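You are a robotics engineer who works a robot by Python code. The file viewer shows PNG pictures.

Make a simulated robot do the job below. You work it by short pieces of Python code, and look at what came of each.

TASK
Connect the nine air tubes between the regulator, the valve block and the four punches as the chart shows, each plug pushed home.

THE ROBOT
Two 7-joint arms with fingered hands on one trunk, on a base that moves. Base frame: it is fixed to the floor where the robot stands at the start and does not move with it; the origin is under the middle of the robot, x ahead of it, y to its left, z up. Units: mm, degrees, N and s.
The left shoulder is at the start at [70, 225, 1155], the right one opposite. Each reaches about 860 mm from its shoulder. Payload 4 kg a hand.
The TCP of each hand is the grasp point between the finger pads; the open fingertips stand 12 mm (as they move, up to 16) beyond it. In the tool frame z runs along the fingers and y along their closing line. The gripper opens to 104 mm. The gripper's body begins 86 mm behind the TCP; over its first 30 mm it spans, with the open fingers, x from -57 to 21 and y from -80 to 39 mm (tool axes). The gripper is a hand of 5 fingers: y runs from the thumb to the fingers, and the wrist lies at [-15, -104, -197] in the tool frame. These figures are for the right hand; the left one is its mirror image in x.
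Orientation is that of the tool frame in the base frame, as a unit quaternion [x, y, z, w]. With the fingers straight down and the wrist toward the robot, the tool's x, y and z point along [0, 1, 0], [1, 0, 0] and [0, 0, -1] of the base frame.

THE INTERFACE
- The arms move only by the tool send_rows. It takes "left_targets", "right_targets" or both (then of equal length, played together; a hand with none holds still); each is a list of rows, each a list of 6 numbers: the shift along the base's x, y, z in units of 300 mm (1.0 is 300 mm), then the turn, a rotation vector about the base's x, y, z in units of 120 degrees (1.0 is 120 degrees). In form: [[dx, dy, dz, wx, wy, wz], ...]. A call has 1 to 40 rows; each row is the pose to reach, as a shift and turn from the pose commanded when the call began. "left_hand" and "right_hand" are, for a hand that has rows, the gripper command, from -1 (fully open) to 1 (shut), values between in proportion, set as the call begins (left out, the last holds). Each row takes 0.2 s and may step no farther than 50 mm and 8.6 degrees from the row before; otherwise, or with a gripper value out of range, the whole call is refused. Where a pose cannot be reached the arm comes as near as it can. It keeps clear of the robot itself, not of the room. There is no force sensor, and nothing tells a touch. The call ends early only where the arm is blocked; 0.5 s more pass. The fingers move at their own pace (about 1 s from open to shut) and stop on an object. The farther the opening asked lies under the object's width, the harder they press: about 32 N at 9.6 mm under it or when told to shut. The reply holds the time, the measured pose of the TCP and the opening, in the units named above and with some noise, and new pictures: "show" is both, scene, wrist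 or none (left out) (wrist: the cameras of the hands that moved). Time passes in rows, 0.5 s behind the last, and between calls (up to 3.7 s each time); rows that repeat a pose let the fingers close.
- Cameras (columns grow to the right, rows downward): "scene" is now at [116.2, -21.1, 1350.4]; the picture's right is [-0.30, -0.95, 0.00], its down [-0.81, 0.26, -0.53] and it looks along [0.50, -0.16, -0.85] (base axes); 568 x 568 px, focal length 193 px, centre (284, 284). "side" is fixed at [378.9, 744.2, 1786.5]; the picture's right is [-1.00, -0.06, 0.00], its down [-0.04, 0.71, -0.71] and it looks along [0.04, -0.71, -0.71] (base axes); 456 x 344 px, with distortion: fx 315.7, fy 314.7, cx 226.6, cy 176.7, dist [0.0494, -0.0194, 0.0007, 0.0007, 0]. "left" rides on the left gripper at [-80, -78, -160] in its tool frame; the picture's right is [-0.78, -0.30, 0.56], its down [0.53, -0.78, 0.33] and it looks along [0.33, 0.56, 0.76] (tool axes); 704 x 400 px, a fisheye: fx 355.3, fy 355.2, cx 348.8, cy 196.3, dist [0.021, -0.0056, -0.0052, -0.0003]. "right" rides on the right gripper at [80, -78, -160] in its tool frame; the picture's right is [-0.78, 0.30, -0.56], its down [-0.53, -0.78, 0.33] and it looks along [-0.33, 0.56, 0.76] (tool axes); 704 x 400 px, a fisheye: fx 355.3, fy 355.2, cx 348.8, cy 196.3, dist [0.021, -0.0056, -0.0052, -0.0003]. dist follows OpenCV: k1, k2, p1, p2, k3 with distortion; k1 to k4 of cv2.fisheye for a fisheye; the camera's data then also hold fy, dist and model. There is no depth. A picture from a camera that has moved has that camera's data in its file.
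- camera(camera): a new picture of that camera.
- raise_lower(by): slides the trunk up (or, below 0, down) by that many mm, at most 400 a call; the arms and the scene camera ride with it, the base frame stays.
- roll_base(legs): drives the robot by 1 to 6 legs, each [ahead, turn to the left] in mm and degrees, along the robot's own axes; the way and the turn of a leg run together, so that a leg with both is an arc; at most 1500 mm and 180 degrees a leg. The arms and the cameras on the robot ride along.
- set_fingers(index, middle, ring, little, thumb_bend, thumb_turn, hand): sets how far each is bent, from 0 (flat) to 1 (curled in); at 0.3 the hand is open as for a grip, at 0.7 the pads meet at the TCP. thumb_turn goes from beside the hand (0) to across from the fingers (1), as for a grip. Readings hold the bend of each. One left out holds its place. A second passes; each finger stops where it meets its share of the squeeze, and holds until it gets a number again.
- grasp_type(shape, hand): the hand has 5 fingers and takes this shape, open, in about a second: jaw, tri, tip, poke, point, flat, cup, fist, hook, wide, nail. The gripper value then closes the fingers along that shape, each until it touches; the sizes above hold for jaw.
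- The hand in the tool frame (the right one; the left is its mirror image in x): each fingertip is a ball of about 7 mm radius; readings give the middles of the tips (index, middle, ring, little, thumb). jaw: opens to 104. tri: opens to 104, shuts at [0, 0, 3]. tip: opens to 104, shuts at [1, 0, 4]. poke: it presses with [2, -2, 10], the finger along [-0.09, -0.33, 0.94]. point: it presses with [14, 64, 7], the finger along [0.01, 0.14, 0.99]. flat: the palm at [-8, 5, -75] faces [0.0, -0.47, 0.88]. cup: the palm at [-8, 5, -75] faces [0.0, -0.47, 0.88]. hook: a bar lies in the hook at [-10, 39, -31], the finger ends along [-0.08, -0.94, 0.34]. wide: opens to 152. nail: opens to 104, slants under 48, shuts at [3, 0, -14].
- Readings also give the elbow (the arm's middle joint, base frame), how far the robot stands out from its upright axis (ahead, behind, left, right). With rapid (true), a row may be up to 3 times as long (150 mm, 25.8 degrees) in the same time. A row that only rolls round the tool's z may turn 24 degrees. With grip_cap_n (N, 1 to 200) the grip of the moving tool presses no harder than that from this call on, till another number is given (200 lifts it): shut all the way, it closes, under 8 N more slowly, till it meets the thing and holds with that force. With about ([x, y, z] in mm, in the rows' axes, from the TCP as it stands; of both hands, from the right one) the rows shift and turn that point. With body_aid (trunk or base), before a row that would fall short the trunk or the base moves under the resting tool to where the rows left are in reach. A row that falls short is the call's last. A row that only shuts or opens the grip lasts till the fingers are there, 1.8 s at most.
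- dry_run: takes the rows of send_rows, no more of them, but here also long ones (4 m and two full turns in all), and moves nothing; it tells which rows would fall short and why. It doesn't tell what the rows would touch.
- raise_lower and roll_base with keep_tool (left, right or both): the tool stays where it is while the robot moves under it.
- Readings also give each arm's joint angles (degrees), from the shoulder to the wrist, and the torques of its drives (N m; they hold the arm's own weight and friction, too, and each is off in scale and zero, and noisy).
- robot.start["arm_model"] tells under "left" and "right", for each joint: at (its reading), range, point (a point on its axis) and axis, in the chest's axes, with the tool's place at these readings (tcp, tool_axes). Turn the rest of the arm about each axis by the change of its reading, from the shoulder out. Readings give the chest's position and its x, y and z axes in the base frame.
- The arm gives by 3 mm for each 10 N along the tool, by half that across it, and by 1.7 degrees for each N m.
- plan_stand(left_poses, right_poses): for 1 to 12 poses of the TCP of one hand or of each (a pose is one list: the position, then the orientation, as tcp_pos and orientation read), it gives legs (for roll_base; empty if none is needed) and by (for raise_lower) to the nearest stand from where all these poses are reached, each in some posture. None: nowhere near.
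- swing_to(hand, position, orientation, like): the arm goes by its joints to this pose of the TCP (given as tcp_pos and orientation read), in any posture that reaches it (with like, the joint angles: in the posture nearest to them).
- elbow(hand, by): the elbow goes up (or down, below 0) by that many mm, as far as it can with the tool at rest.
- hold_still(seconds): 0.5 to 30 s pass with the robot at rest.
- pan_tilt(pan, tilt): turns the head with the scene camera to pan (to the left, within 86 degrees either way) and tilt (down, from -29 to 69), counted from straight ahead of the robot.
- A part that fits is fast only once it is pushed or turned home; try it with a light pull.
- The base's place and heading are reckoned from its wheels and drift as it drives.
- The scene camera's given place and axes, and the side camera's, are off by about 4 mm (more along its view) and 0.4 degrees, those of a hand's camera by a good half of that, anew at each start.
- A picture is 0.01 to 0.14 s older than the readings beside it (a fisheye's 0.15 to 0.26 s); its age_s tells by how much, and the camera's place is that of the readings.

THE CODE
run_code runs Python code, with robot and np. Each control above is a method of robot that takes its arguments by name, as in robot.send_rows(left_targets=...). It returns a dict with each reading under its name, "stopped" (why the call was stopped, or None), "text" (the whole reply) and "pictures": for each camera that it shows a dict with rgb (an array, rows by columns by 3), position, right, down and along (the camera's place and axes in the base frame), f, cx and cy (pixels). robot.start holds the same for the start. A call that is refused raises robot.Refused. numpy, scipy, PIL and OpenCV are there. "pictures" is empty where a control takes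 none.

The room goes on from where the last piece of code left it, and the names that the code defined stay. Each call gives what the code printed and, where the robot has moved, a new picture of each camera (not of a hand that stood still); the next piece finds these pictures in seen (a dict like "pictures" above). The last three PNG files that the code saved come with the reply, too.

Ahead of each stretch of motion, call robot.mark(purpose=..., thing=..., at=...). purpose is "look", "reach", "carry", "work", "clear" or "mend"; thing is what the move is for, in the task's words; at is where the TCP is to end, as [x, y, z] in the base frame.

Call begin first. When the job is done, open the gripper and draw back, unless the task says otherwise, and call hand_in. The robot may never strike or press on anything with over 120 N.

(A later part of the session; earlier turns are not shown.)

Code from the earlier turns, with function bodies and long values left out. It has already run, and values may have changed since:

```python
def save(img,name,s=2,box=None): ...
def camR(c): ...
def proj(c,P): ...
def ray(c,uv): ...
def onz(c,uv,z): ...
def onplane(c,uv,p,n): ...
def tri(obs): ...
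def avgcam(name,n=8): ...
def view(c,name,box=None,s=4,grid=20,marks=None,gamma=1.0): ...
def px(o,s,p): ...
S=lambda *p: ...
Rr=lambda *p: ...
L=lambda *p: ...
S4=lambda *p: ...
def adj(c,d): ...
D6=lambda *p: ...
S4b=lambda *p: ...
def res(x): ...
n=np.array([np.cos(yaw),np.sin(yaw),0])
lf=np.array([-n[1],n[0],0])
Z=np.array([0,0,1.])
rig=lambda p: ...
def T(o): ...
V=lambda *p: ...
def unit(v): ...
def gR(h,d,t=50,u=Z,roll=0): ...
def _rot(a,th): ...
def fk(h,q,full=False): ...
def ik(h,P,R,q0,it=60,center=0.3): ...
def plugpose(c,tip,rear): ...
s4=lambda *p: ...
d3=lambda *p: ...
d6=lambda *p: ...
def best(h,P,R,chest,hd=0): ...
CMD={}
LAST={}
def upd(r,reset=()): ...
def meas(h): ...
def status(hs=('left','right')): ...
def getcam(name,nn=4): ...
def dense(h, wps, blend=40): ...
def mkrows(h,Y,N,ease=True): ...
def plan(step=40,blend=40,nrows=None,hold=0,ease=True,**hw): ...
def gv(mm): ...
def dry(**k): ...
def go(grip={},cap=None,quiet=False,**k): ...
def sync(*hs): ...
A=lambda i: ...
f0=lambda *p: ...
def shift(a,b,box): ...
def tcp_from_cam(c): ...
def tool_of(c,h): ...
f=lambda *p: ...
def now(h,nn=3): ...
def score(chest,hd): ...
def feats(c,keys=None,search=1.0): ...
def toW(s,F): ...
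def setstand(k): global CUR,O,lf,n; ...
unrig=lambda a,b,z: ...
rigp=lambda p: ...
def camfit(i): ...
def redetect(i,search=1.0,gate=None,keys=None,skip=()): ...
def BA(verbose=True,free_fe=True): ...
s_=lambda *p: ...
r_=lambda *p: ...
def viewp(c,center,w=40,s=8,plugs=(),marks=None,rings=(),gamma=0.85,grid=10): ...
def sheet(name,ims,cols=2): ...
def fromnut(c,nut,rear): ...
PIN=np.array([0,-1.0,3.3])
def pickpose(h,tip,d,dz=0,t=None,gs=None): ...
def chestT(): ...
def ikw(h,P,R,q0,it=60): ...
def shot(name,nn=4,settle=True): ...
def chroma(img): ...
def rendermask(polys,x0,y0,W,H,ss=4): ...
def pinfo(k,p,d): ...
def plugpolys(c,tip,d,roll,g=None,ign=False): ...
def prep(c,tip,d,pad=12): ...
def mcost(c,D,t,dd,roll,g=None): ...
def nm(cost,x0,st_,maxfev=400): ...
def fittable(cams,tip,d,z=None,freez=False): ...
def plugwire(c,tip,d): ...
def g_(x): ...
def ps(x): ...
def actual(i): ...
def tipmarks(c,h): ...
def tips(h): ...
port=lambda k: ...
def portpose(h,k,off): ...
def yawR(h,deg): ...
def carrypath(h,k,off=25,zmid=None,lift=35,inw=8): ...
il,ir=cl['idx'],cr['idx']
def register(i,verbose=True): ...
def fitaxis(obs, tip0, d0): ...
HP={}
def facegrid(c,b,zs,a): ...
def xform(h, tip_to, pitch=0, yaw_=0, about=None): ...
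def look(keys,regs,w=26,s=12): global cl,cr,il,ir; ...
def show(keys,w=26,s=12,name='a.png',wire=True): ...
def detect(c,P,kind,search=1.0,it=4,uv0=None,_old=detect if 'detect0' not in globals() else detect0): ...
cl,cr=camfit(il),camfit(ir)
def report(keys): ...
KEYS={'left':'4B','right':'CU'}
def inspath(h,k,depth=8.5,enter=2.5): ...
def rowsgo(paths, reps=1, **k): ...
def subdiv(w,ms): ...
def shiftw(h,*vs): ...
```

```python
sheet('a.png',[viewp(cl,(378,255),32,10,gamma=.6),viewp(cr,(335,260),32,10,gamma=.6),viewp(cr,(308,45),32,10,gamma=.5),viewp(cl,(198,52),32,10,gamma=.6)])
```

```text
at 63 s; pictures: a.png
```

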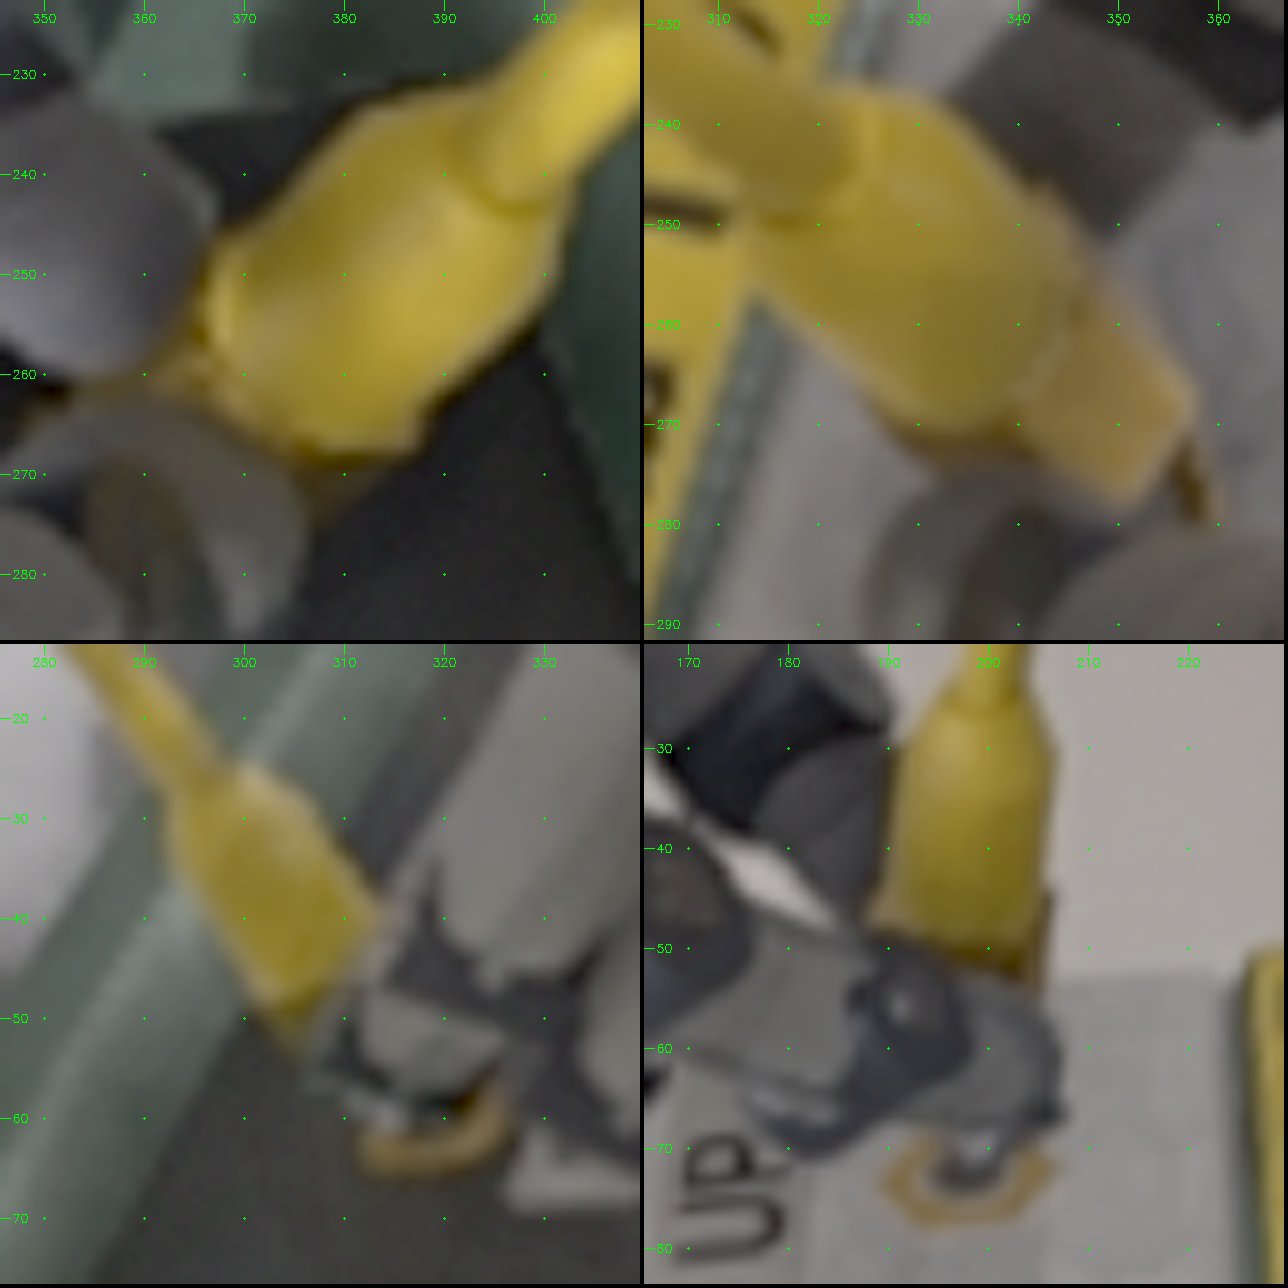

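```python
HP['left']=fitaxis([(cl,45,(396,238),1),(cl,24.7,(378,256),.7),(cr,45,(296,27),1),(cr,24.7,(306,43),1.5)],*HP['left'])
HP['right']=fitaxis([(cr,45,(319,243.5),1),(cr,24.7,(333.5,258.5),.7),(cl,45,(199.5,25),1),(cl,24.7,(197.5,46.5),1),(cl,0,(197,72),2)],*HP['right'])
report(KEYS)
for h,c in (('left',cl),('right',cr)):
    P,R=actual(c['idx']); print(h,[rig(P+R@np.array(LAST[h+'_fingertips'][j])-port(KEYS[h])).round(1) for j in (0,4)])
```

```text
res [ 0.2 -0.1  0.1 -0.   0.3 -0.1  0.4  0.3]
res [-0.   0.1  0.3 -0.1 -0.1  0.1  0.5  0.  -0.  -0.6]
left 4B tip-port [ 2.8 -0.6 -1.5] yaw -0.7 pitch 10.5 pinch-axis [-14.9  -0.3  -4.8]
right CU tip-port [-4.6  3.2  0.6] yaw 0.2 pitch 5.0 pinch-axis [-22.5   3.2  -0.9]
left [array([-16. , -10.4,   1.9]), array([-15.7,   7.3,   3.9])]
right [array([-19.8,  15.5,  -2.9]), array([-20.8,  -9.5,   0.8])]
at 63 s; pictures: none, as the robot has not moved
```

```python
robot.mark(purpose='mend',thing='yellow tube into 4B',at=(CMD['left'][0]-12*n-6*Z).tolist())
rowsgo({'left':shiftw('left',(2,0,2),(2,0,2),(-3,.5,0),(-9,1,-4),(-11,1.5,-6))},left_hand=gv(26))
look(KEYS,(['3A','3B','RD'],['RD','RU','4B','4A']))
print(LAST['left_fingertips'][::4])
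```

```text
left tcp [ 458.5 -205.1  895.5] gap 28.5 q [ 69.  17. -96.  79.  31. -31.  -3.] el [ 278.  201. 1138.] err(rig) [ 0.6 -0.6 -0.1] rot [-0.2  0.6  0.1]
t 64.2 base [-155.3, 2.7, -14.4] chest [-156.5, 2.7, 1255.1]
45 left [-0.32 -0.65  0.4  -0.08 -0.02 -0.22] {'3B': [-0.1, 0.0], 'RD': [0.1, -0.1]}
46 right [ 0.4  -0.97 -0.13 -0.17 -0.11  0.01] {'RD': [-0.0, -0.1], 'RU': [-0.0, 0.1], '4A': [0.1, -0.0]}
[[-0.5, 19.8, 4.1], [0.3, -20.9, 2.7]]
at 64 s; pictures: scene, left, side, a.png
```

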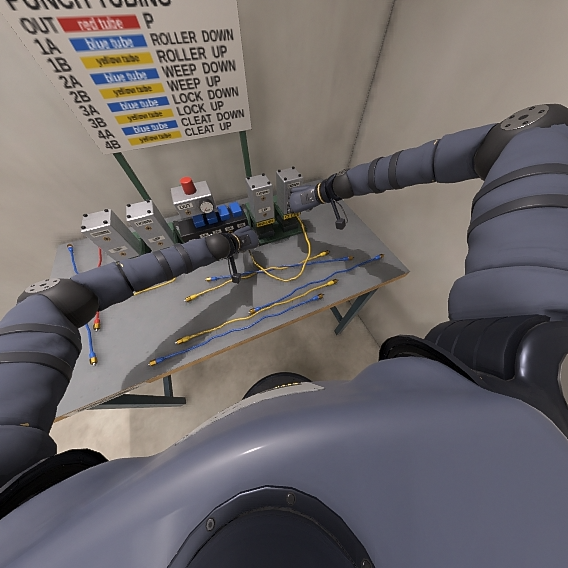

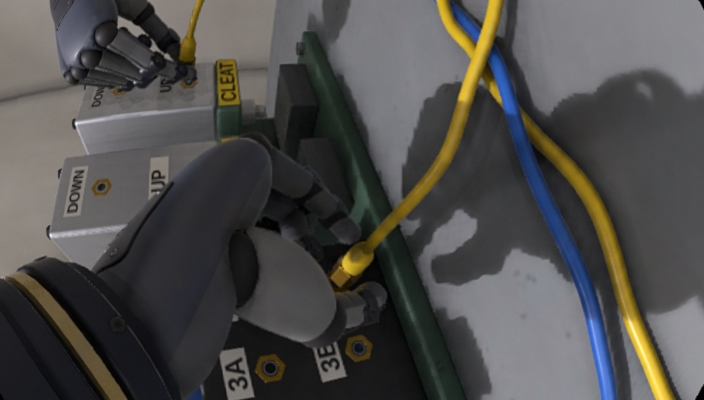

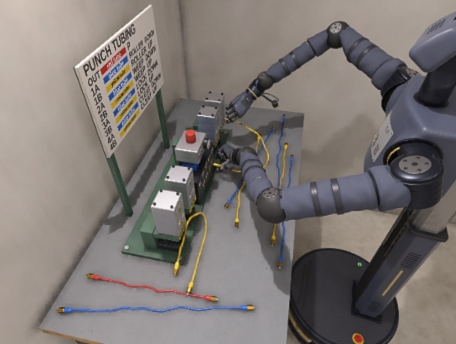

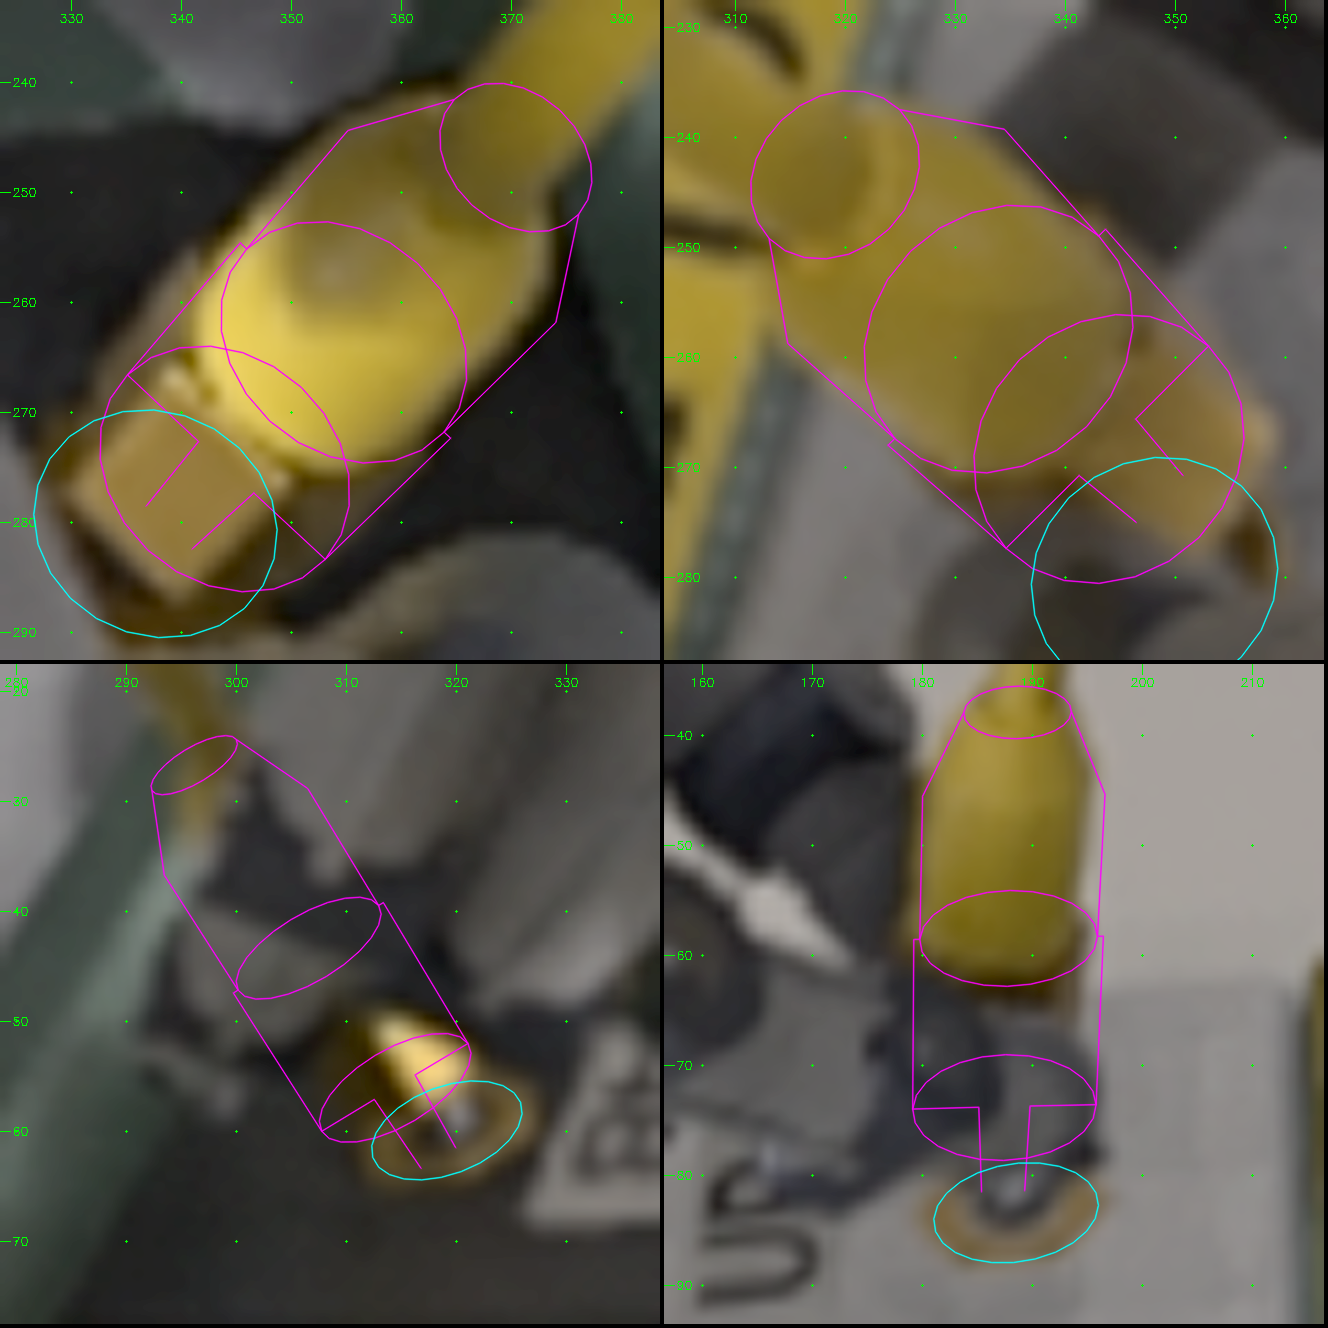

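```python
t0_,d0_=HP['left']
HP['left']=fitaxis([(cl,45,(367,247.5),1),(cl,24.7,(352.5,264.5),.7),(cr,45,(296.5,26.5),1.5),(cr,3,(319,60),1)],*HP['left']); report(KEYS)
t,d=HP['left']; P,R=actual(il); mid=P+R@PIN
print('pinch now',rig(mid-port('4B')),'img',proj(cl,mid),'wanted',rig(t-30*d-port('4B')))
TIPIMG={'left':np.array([360.5,263.7]),'right':np.array([336.5,263.5])}
def pinchpt(c,h):
    P,R=actual(c['idx']); m=P+R@PIN; return c['position']+ray(c,TIPIMG[h])[0]*np.linalg.norm(m-c['position'])
dl=t-30*d-pinchpt(cl,'left'); print(rig(dl))
P,R=CMD['left']
rowsgo({'left':[(P+dl,R)]*2})
rowsgo({'left':[(P+dl,R)]*3},left_hand=gv(5),grip_cap_n=20)
look(KEYS,(['3A','3B','RD'],['RD','RU','4B','4A']))
print(LAST['left_fingertips'][::4])
```

```text
res [ 0.4 -0.2 -0.2  0.1  0.8  0.3 -0.3 -0.1]
left 4B tip-port [ 3.2  0.2 -0. ] yaw 0.5 pitch 10.4 pinch-axis [-14.5   0.1  -3.3]
right CU tip-port [-4.6  3.2  0.6] yaw 0.2 pitch 5.0 pinch-axis [-22.5   3.2  -0.9]
pinch now [-28.15   3.29  -7.46] img [[362.   263.63]] wanted [-26.35  -0.06  -5.42]
[ 1.58 -3.14  1.26]
left tcp [ 459.6 -207.7  895.5] gap 28.5 q [ 70.  16. -96.  78.  31. -31.  -3.] el [ 278.  197. 1139.] err(rig) [ 0.5  0.1 -1.4] rot [-0.2  0.6  0.1]
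t 65.1 base [-155.3, 2.7, -14.4] chest [-156.6, 2.8, 1255.1]
left tcp [ 459.8 -207.9  895.2] gap 11.8 q [ 70.  16. -96.  78.  31. -31.  -3.] el [ 278.  197. 1139.] err(rig) [ 0.8 -0.  -1.7] rot [-0.2  0.6  0.1]
t 66.8 base [-155.3, 2.7, -14.4] chest [-156.4, 2.7, 1255.1]
47 left [-0.09 -0.56 -0.41 -0.07  0.04 -0.1 ] {'3B': [0.0, 0.0], 'RD': [-0.0, -0.1]}
48 right [-0.11 -0.27  1.03 -0.02 -0.04 -0.01] {'RD': [-0.3, -0.1], 'RU': [0.1, 0.1], '4B': [0.1, 0.1], '4A': [0.0, -0.1]}
[[-1.3, 10.5, 2.4], [0.0, -12.1, 1.6]]
at 67 s; pictures: scene, left, side, a.png
```

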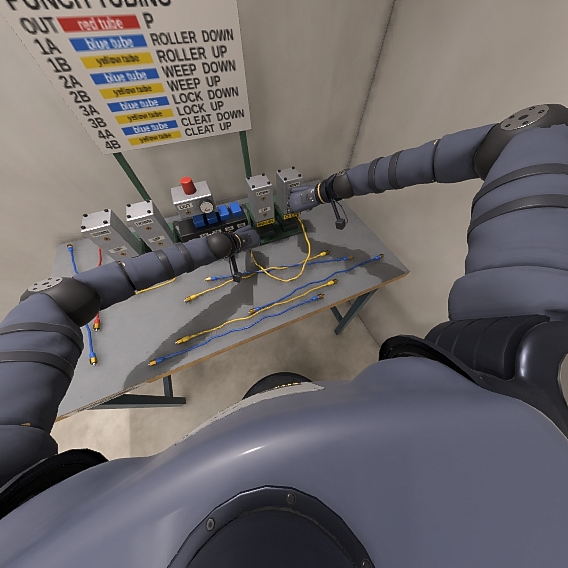

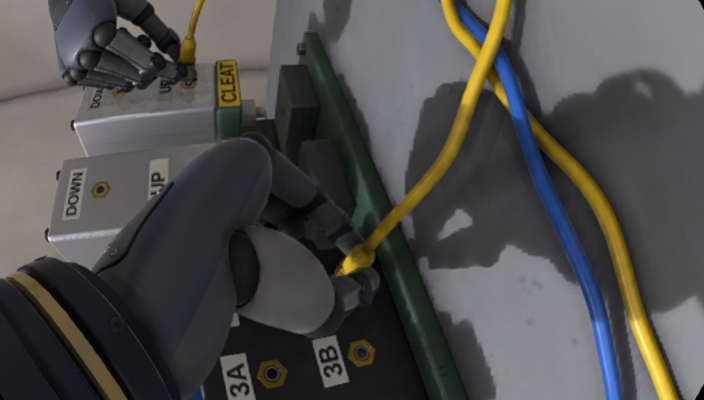

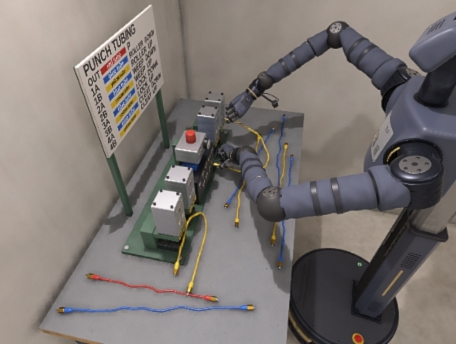

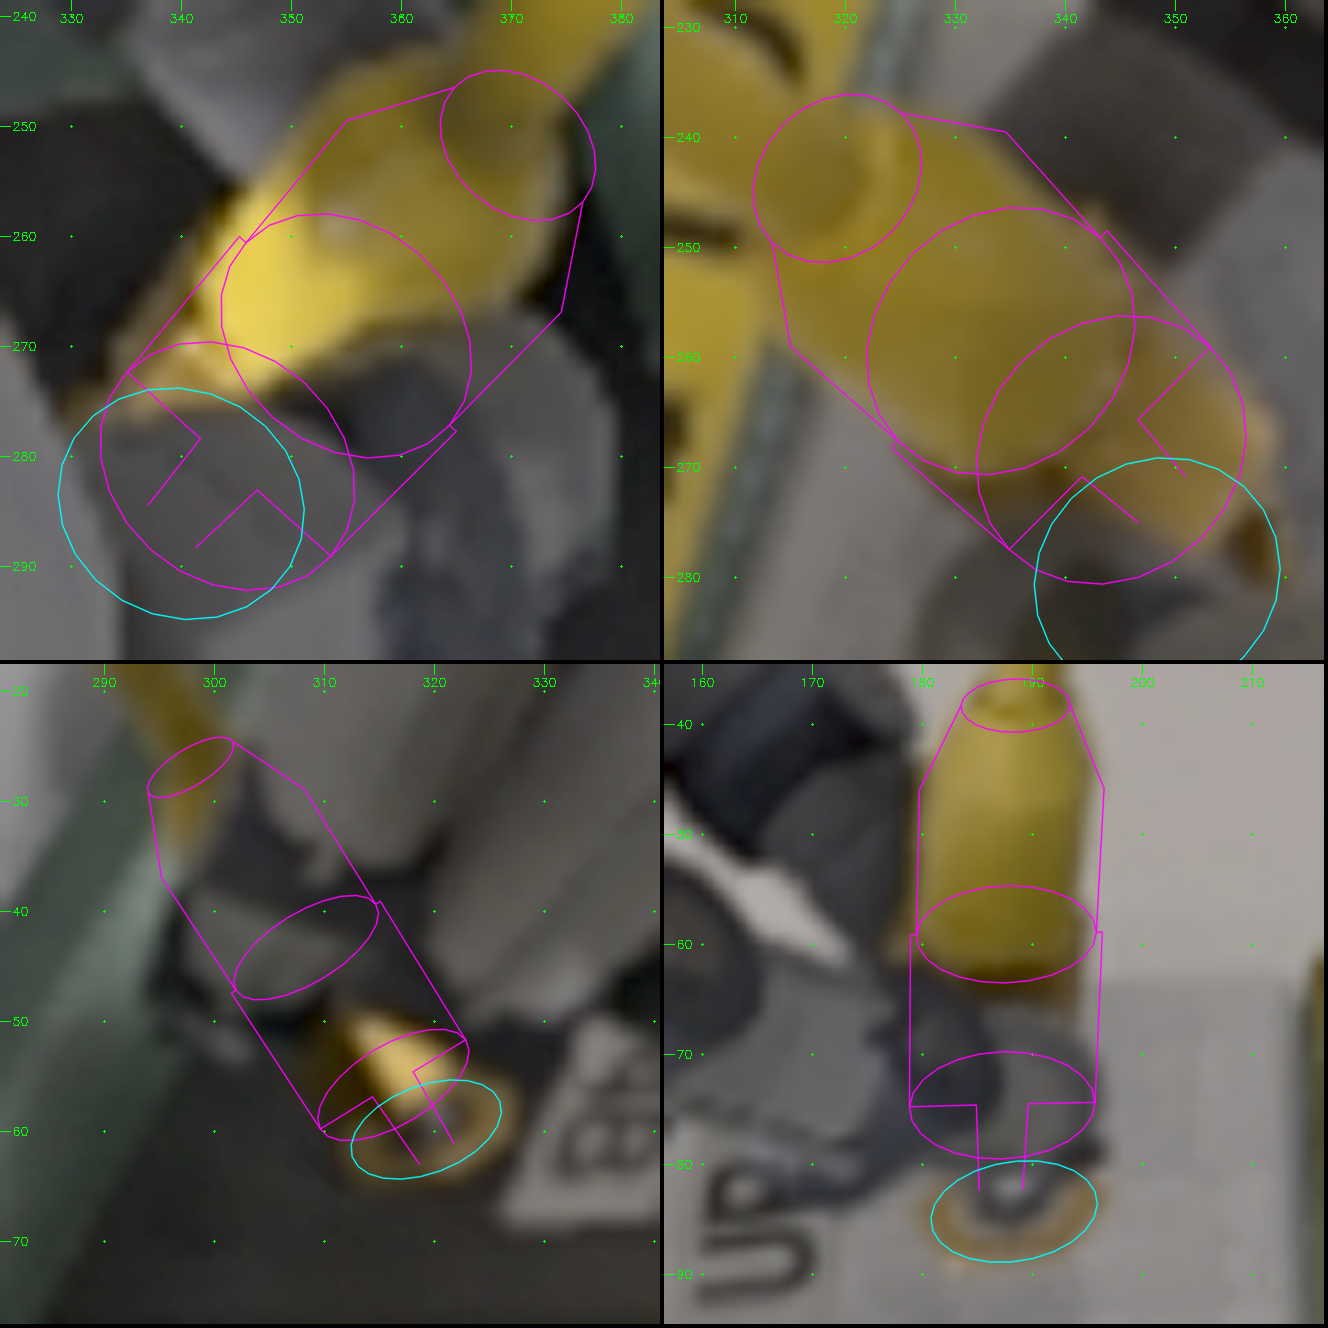

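```python
robot.mark(purpose='work',thing='yellow tube into 4B',at=(CMD['left'][0]+6*n+6*Z).tolist())
w=[(1,.6,3),(2,1.2,5.7),(4,1.2,5.7)]
for j in range(8):
    a=j*np.pi/2; w.append((5+j*1.0,1.2+1.5*np.sin(a),5.7+1.5*np.cos(a)))
w+=[(13,1.2,5.7)]
rowsgo({'left':shiftw('left',*w)},grip_cap_n=26)
print(LAST['left_joint torques'])
HP['left']=(port('4B')+8.5*n,n)
look(KEYS,(['3A','3B','RD'],['RD','RU']))
print(LAST['left_fingertips'][::4])
```

```text
left tcp [ 462.2 -211.6  902.1] gap 11.4 q [ 72.  16. -98.  76.  35. -29.  -4.] el [ 282.  191. 1151.] err(rig) [-9.3 -4.5 -0.5] rot [-0.1  1.  -0.4]
t 69.6 base [-155.4, 2.7, -14.4] chest [-158.3, 2.9, 1254.4]
[22.65, 4.38, 11.05, -2.57, -2.1, -0.14, -0.27]
49 left [ 0.42 -0.1  -0.07  0.   -0.11 -0.14] {'3B': [-0.0, 0.1], 'RD': [0.0, -0.1]}
50 right [-0.76  0.02  0.07  0.    0.14  0.02] {'RU': [-0.1, 0.0]}
[[-1.3, 10.5, 2.4], [-3.9, -10.9, 1.9]]
at 70 s; pictures: scene, left, side, a.png
```

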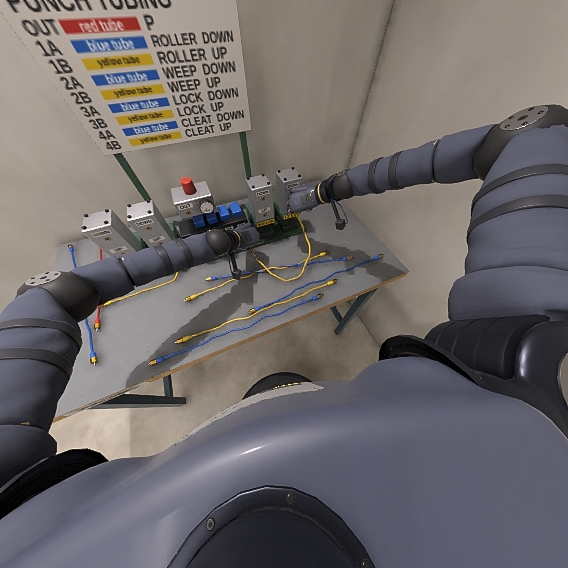

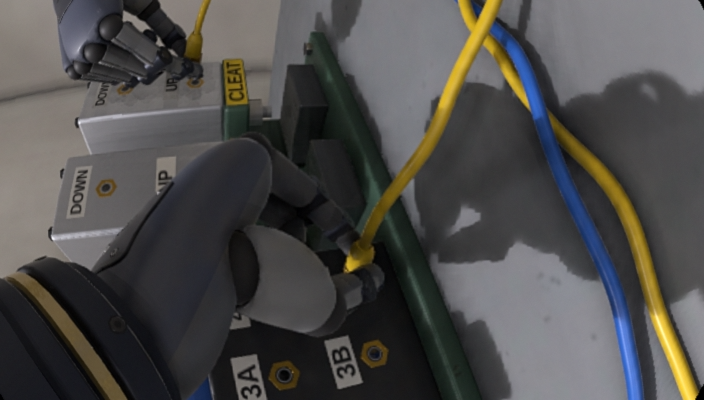

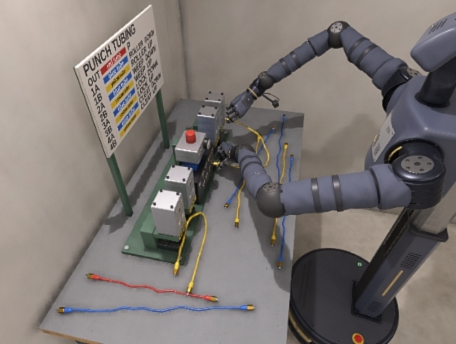

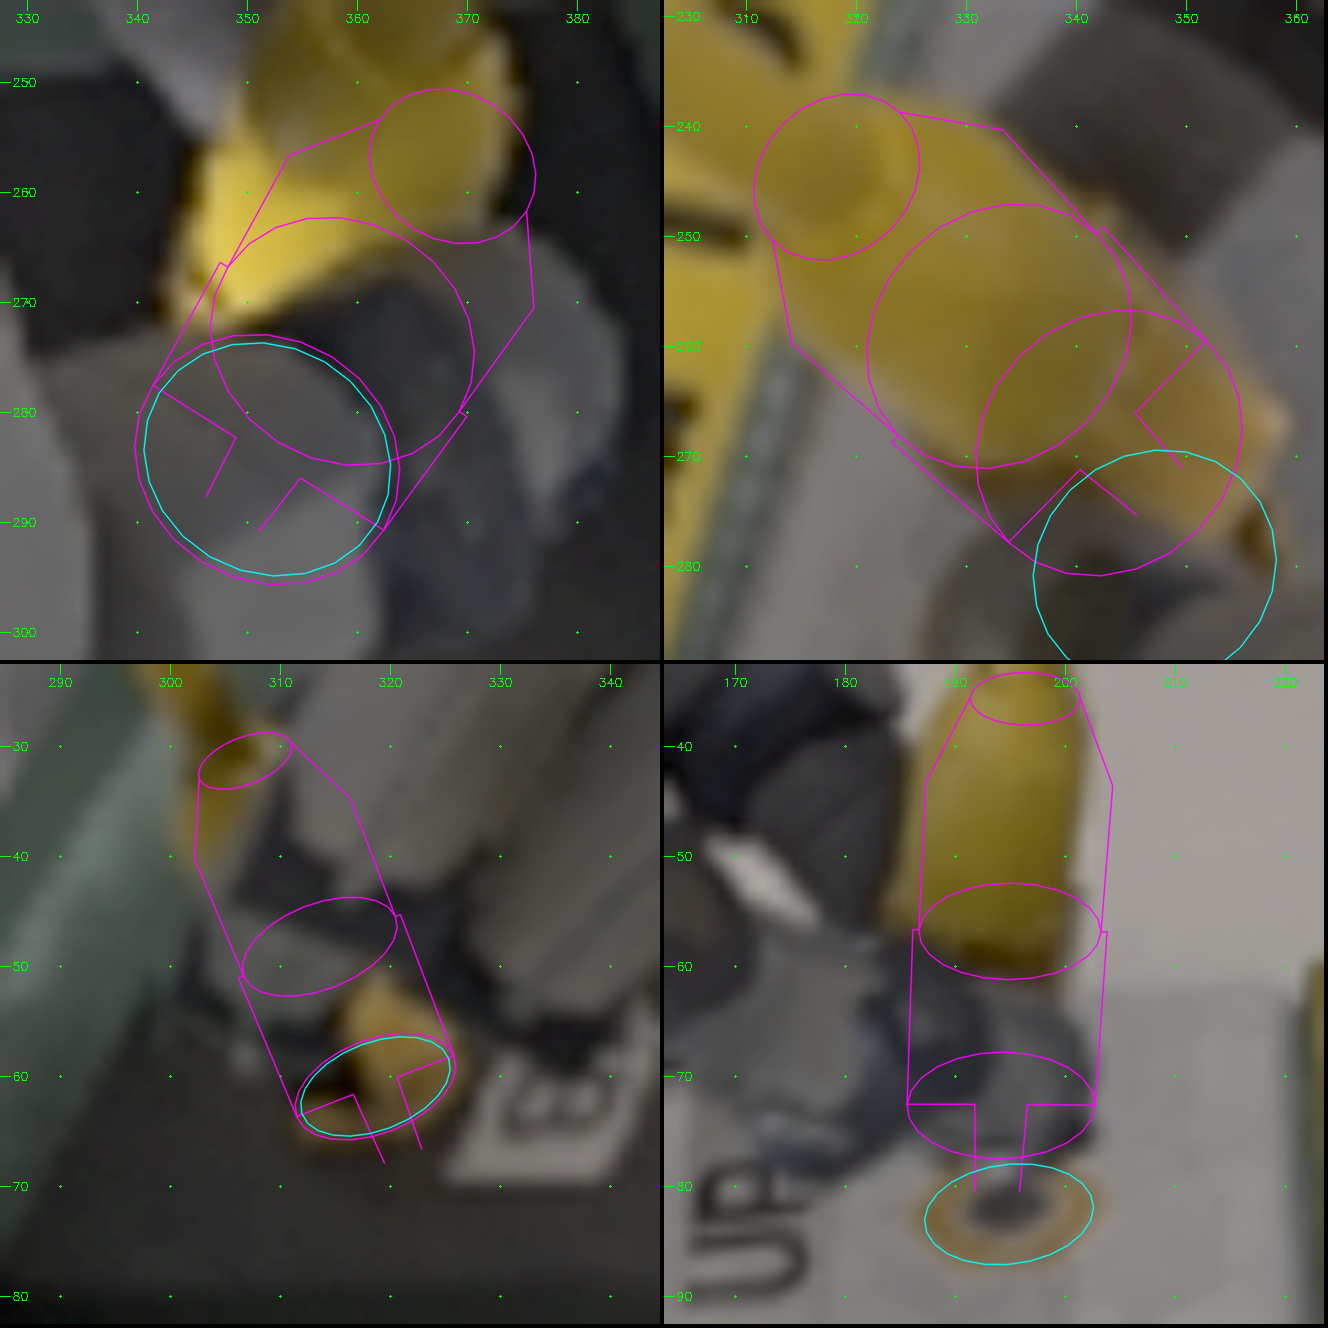

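```python
def jac(h,q=None):
    q=LAST[h+'_joint angles'] if q is None else q; p,Rt,pts,axs=fk(h,q,True); c,Rc=chestT()
    return Rc@np.cross(axs,p-pts).T/1000
def force(h,tau0,tau=None,q=None):
    tau=np.array(LAST[h+'_joint torques'] if tau is None else tau); J=jac(h,q); w=np.array([.5,.5,.7,1,2,2,2])
    F=np.linalg.lstsq((J*w).T,(tau-tau0)*w,rcond=None)[0]; return rig(F).round(1),(J.T@F-(tau-tau0)).round(1)
TL0=np.array([15.2,0.6,7.2,2.5,-0.2,0.2,0.2]); TR0=np.array([16.35,-2.1,7.15,-2.1,0.18,0,-0.03])
print(force('left',TL0)); print(force('left',TL0,[21.05,2.16,9.49,-1.05,-1.28,0.21,-0.17]))
print(force('right',TR0,[20.08,-3.16,9.32,-3.88,0.36,-0.63,-0.25])); print(force('right',TR0,[21.12,-4.53,10.69,-3.98,0.4,-1.0,-0.34])); print(force('right',TR0,[16.73,-3.47,7.54,-0.53,0.32,1.03,0.13]))
print(rig(pinchpt(cl,'left')-port('4B')))
sheet('a.png',[viewp(cl,(358,258),32,10,gamma=.6),viewp(cr,(312,45),32,10,gamma=.5)])
```

```text
(array([14.1, -0.2,  3.9]), array([-0.2,  0.3,  0.1,  0. , -0. ,  0.1, -0. ]))
(array([10.6, -2. ,  1.6]), array([-1.1,  0.5,  0.4,  0.2, -0.2,  0. ,  0. ]))
(array([5.2, 0.5, 3.2]), array([-0.5,  0.4,  0.4,  0. , -0.1, -0. ,  0. ]))
(array([10.1,  2.8,  2.3]), array([-0.8,  0.4,  0.4, -0.3, -0. ,  0.1,  0. ]))
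(array([-4. ,  2.3,  2.2]), array([-0.2,  0.5,  0.3,  0.3,  0. , -0.1, -0. ]))
[-22.6   -3.07  -0.29]
at 70 s; pictures: a.png
```

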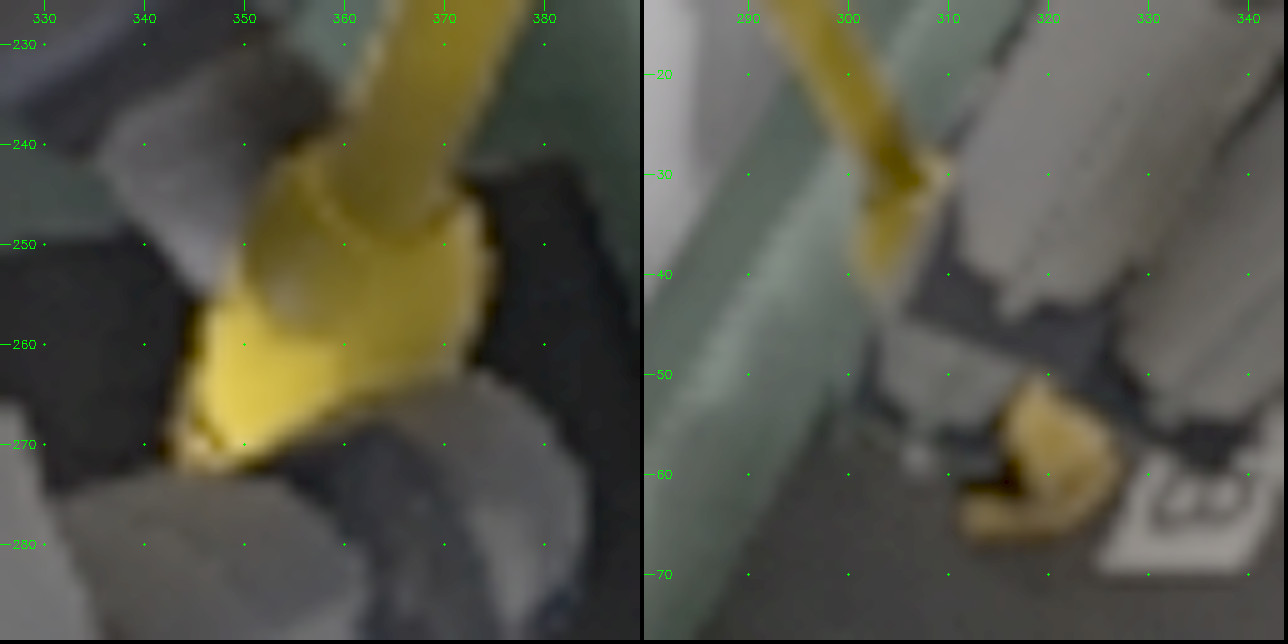

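```python
HP['left']=fitaxis([(cl,45,(365,243),1),(cl,24.7,(356,260.5),1),(cr,45,(306,30),1),(cr,3,(319.5,61.5),2)],*HP['left']); report({'left':'4B'})
def press(h,ref,steps,tau0,gain=1.0,ff=(0,0)):
    # ref: measured TCP place at which the pinch is on the port's axis
    for dx in steps:
        e=rig(meas(h)[0]-ref)
        P,R=CMD[h]; tgt=P+dx*n+(ff[0]*dx-gain*e[1])*lf+(ff[1]*dx-gain*e[2])*Z
        r=upd(robot.send_rows(**{h+'_targets':[np.r_[(tgt-P)/300*f_,0,0,0].tolist() for f_ in (.5,1)]})); CMD[h]=(tgt,R)
        print('cmd',rig(tgt-ref).round(1),'meas',rig(meas(h)[0]-ref).round(1),'F',force(h,tau0)[0],'gap',LAST[h+'_finger_gap'],LAST[h+'_fingertips'][::4])
ref=meas('left')[0]+3.3*lf+0.3*Z
press('left',ref,[2,4],TL0,ff=(0.4,0))
HP['left']=(port('4B')+8.5*n,n)
look(KEYS,(['3A','3B','RD'],['RD','RU']))
```

```text
res [-0.5 -0.  -0.3  0.6 -1.3 -0.7 -0.6  0.9]
left 4B tip-port [ 2.3 -4.5  1.3] yaw 1.6 pitch -1.2 pinch-axis [-15.7  -5.    1.7]
cmd [11.3  5.3  0.5] meas [ 1.2 -1.1 -2.3] F [18.4  0.4  1.1] gap 11.9 [[-1.3, 10.5, 2.4], [-3.9, -10.9, 1.9]]
cmd [15.3  8.   2.8] meas [5.  1.3 0.3] F [19.6  1.8  3.8] gap 11.7 [[-1.5, 10.0, 3.1], [-2.1, -11.5, 1.7]]
51 left [ 0.49  0.08  0.11  0.03 -0.16 -0.15] {'3B': [-0.0, 0.1], 'RD': [0.1, -0.1]}
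52 right [-0.2  -0.47 -0.05 -0.09  0.03  0.01] {'RU': [-0.0, -0.0]}
at 73 s; pictures: scene, left, side, a.png
```

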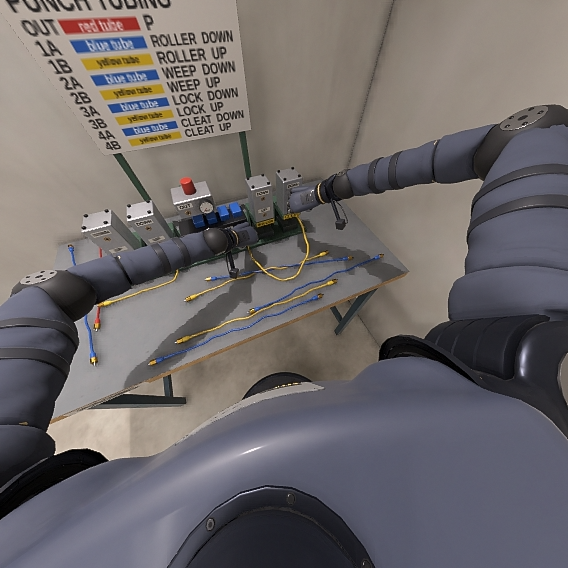

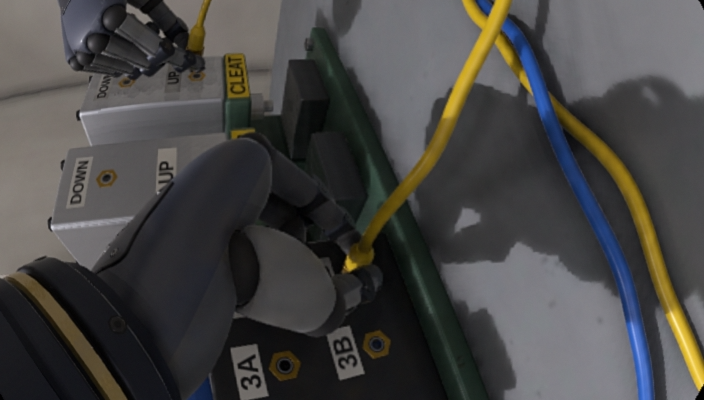

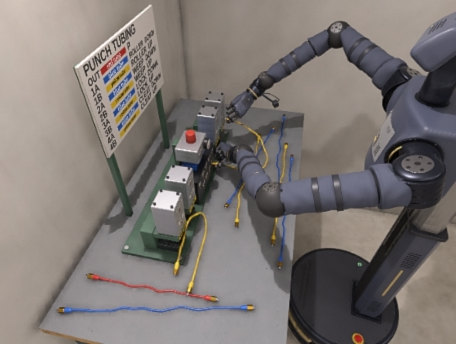

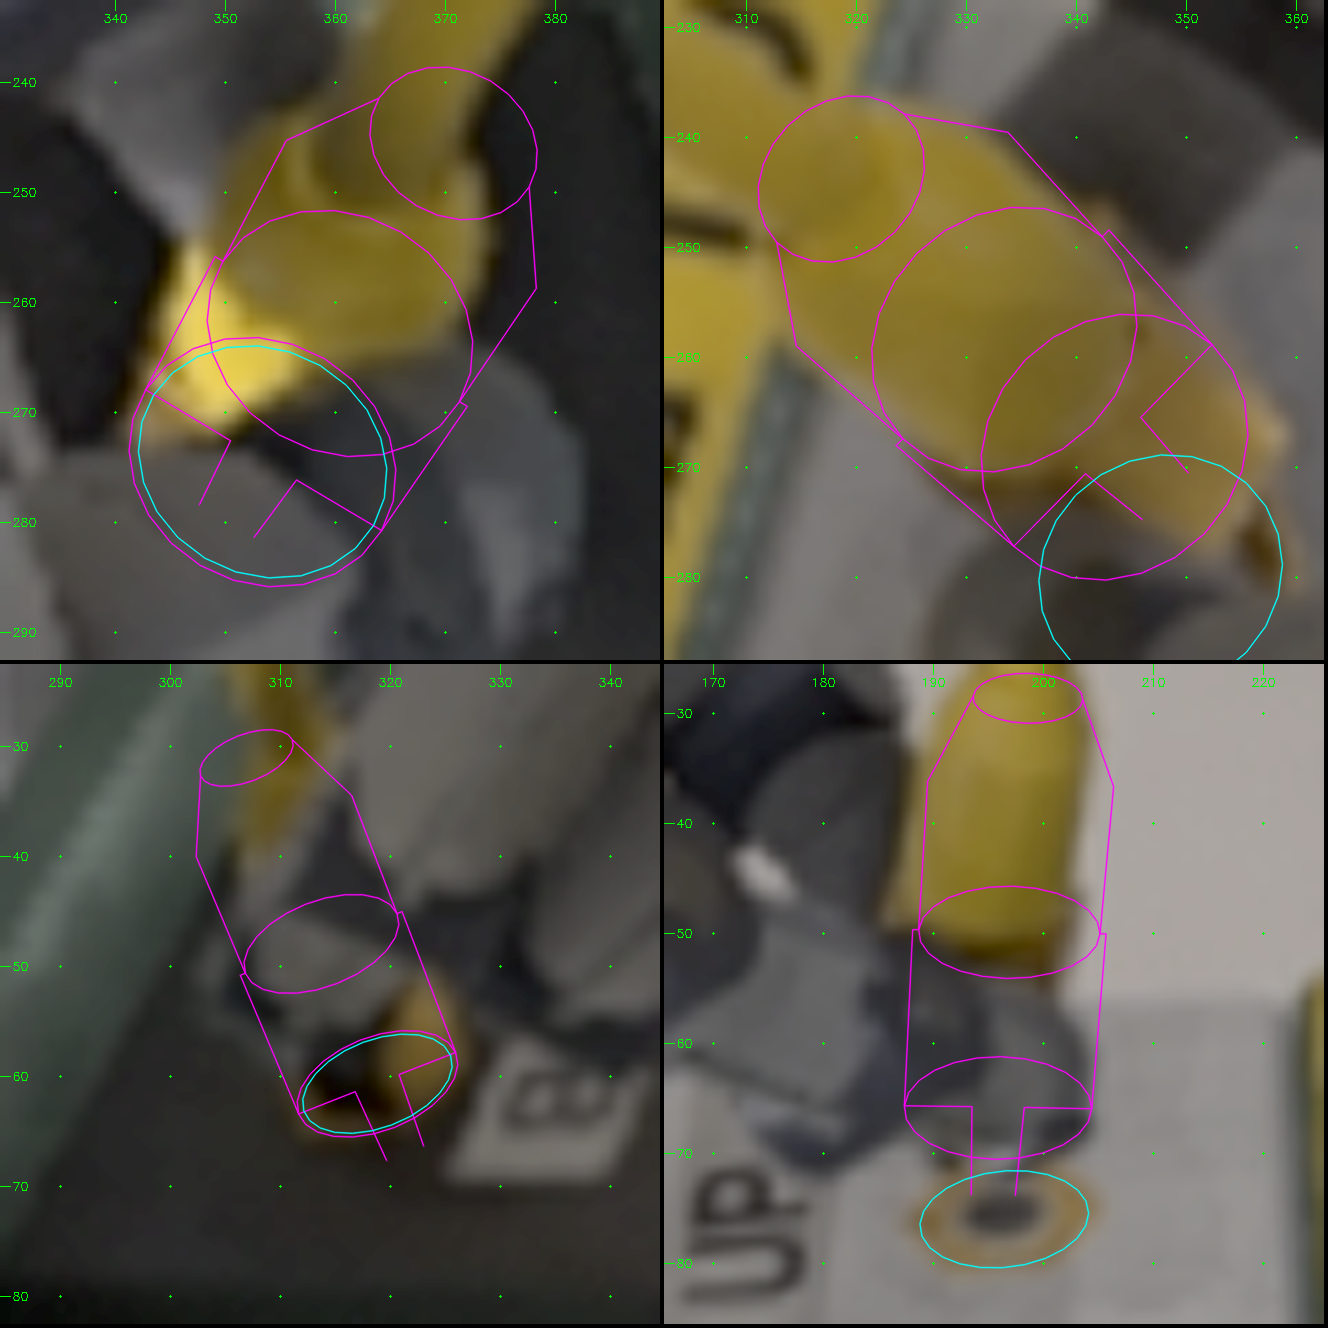

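```python
ref=ref-1.5*Z+0.8*lf
press('left',ref,[3],TL0,ff=(0.4,0))
look(KEYS,(['3A','3B','RD'],['RD','RU'])); show({'left':'4B'},name='b.png')
Pm=meas('left')[0]; P,R=CMD['left']; base_=Pm+rig([0,0,0])-1.0*n+1.5*Z
rowsgo({'left':subdiv([(P,R),(base_,R),(base_-7*n-1.5*lf,R)],(3,2))[1:]})
print(force('left',TL0),rig(meas('left')[0]-ref))
look(KEYS,(['3A','3B','RD'],['RD','RU'])); show({'left':'4B'},name='a.png')
```

```text
cmd [18.3  7.9  2.5] meas [ 4.9 -0.8  0.6] F [23.1  0.7  2.6] gap 11.8 [[-1.5, 10.0, 3.1], [-2.9, -10.9, 2.4]]
53 left [ 0.15 -0.35  0.75 -0.04 -0.12 -0.14] {'3B': [-0.0, 0.0], 'RD': [0.1, -0.0]}
54 right [-0.22 -0.48 -0.05 -0.09  0.04  0.02] {'RU': [-0.0, -0.0]}
left tcp [ 464.9 -209.2  900.5] gap 11.3 q [ 71.  16. -97.  78.  32. -31.  -3.] el [ 279.  195. 1145.] err(rig) [ 5.3  1.  -2.5] rot [-0.1  0.2  0.2]
t 74.7 base [-155.1, 2.6, -14.4] chest [-155.5, 0.9, 1253.4]
(array([-8. , -0.2,  4.7]), array([ 0.2, -0. , -0.2,  0. , -0. ,  0. , -0. ])) [ 2.3  -1.31 -0.4 ]
55 left [-0.1  -0.43  0.81 -0.06 -0.08 -0.18] {'3B': [-0.1, 0.0], 'RD': [0.1, -0.0]}
56 right [-0.73 -0.64  0.6  -0.07  0.13  0.08] {'RD': [-0.2, -0.1], 'RU': [0.1, 0.1]}
at 75 s; pictures: scene, right, side, b.png, a.png
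```

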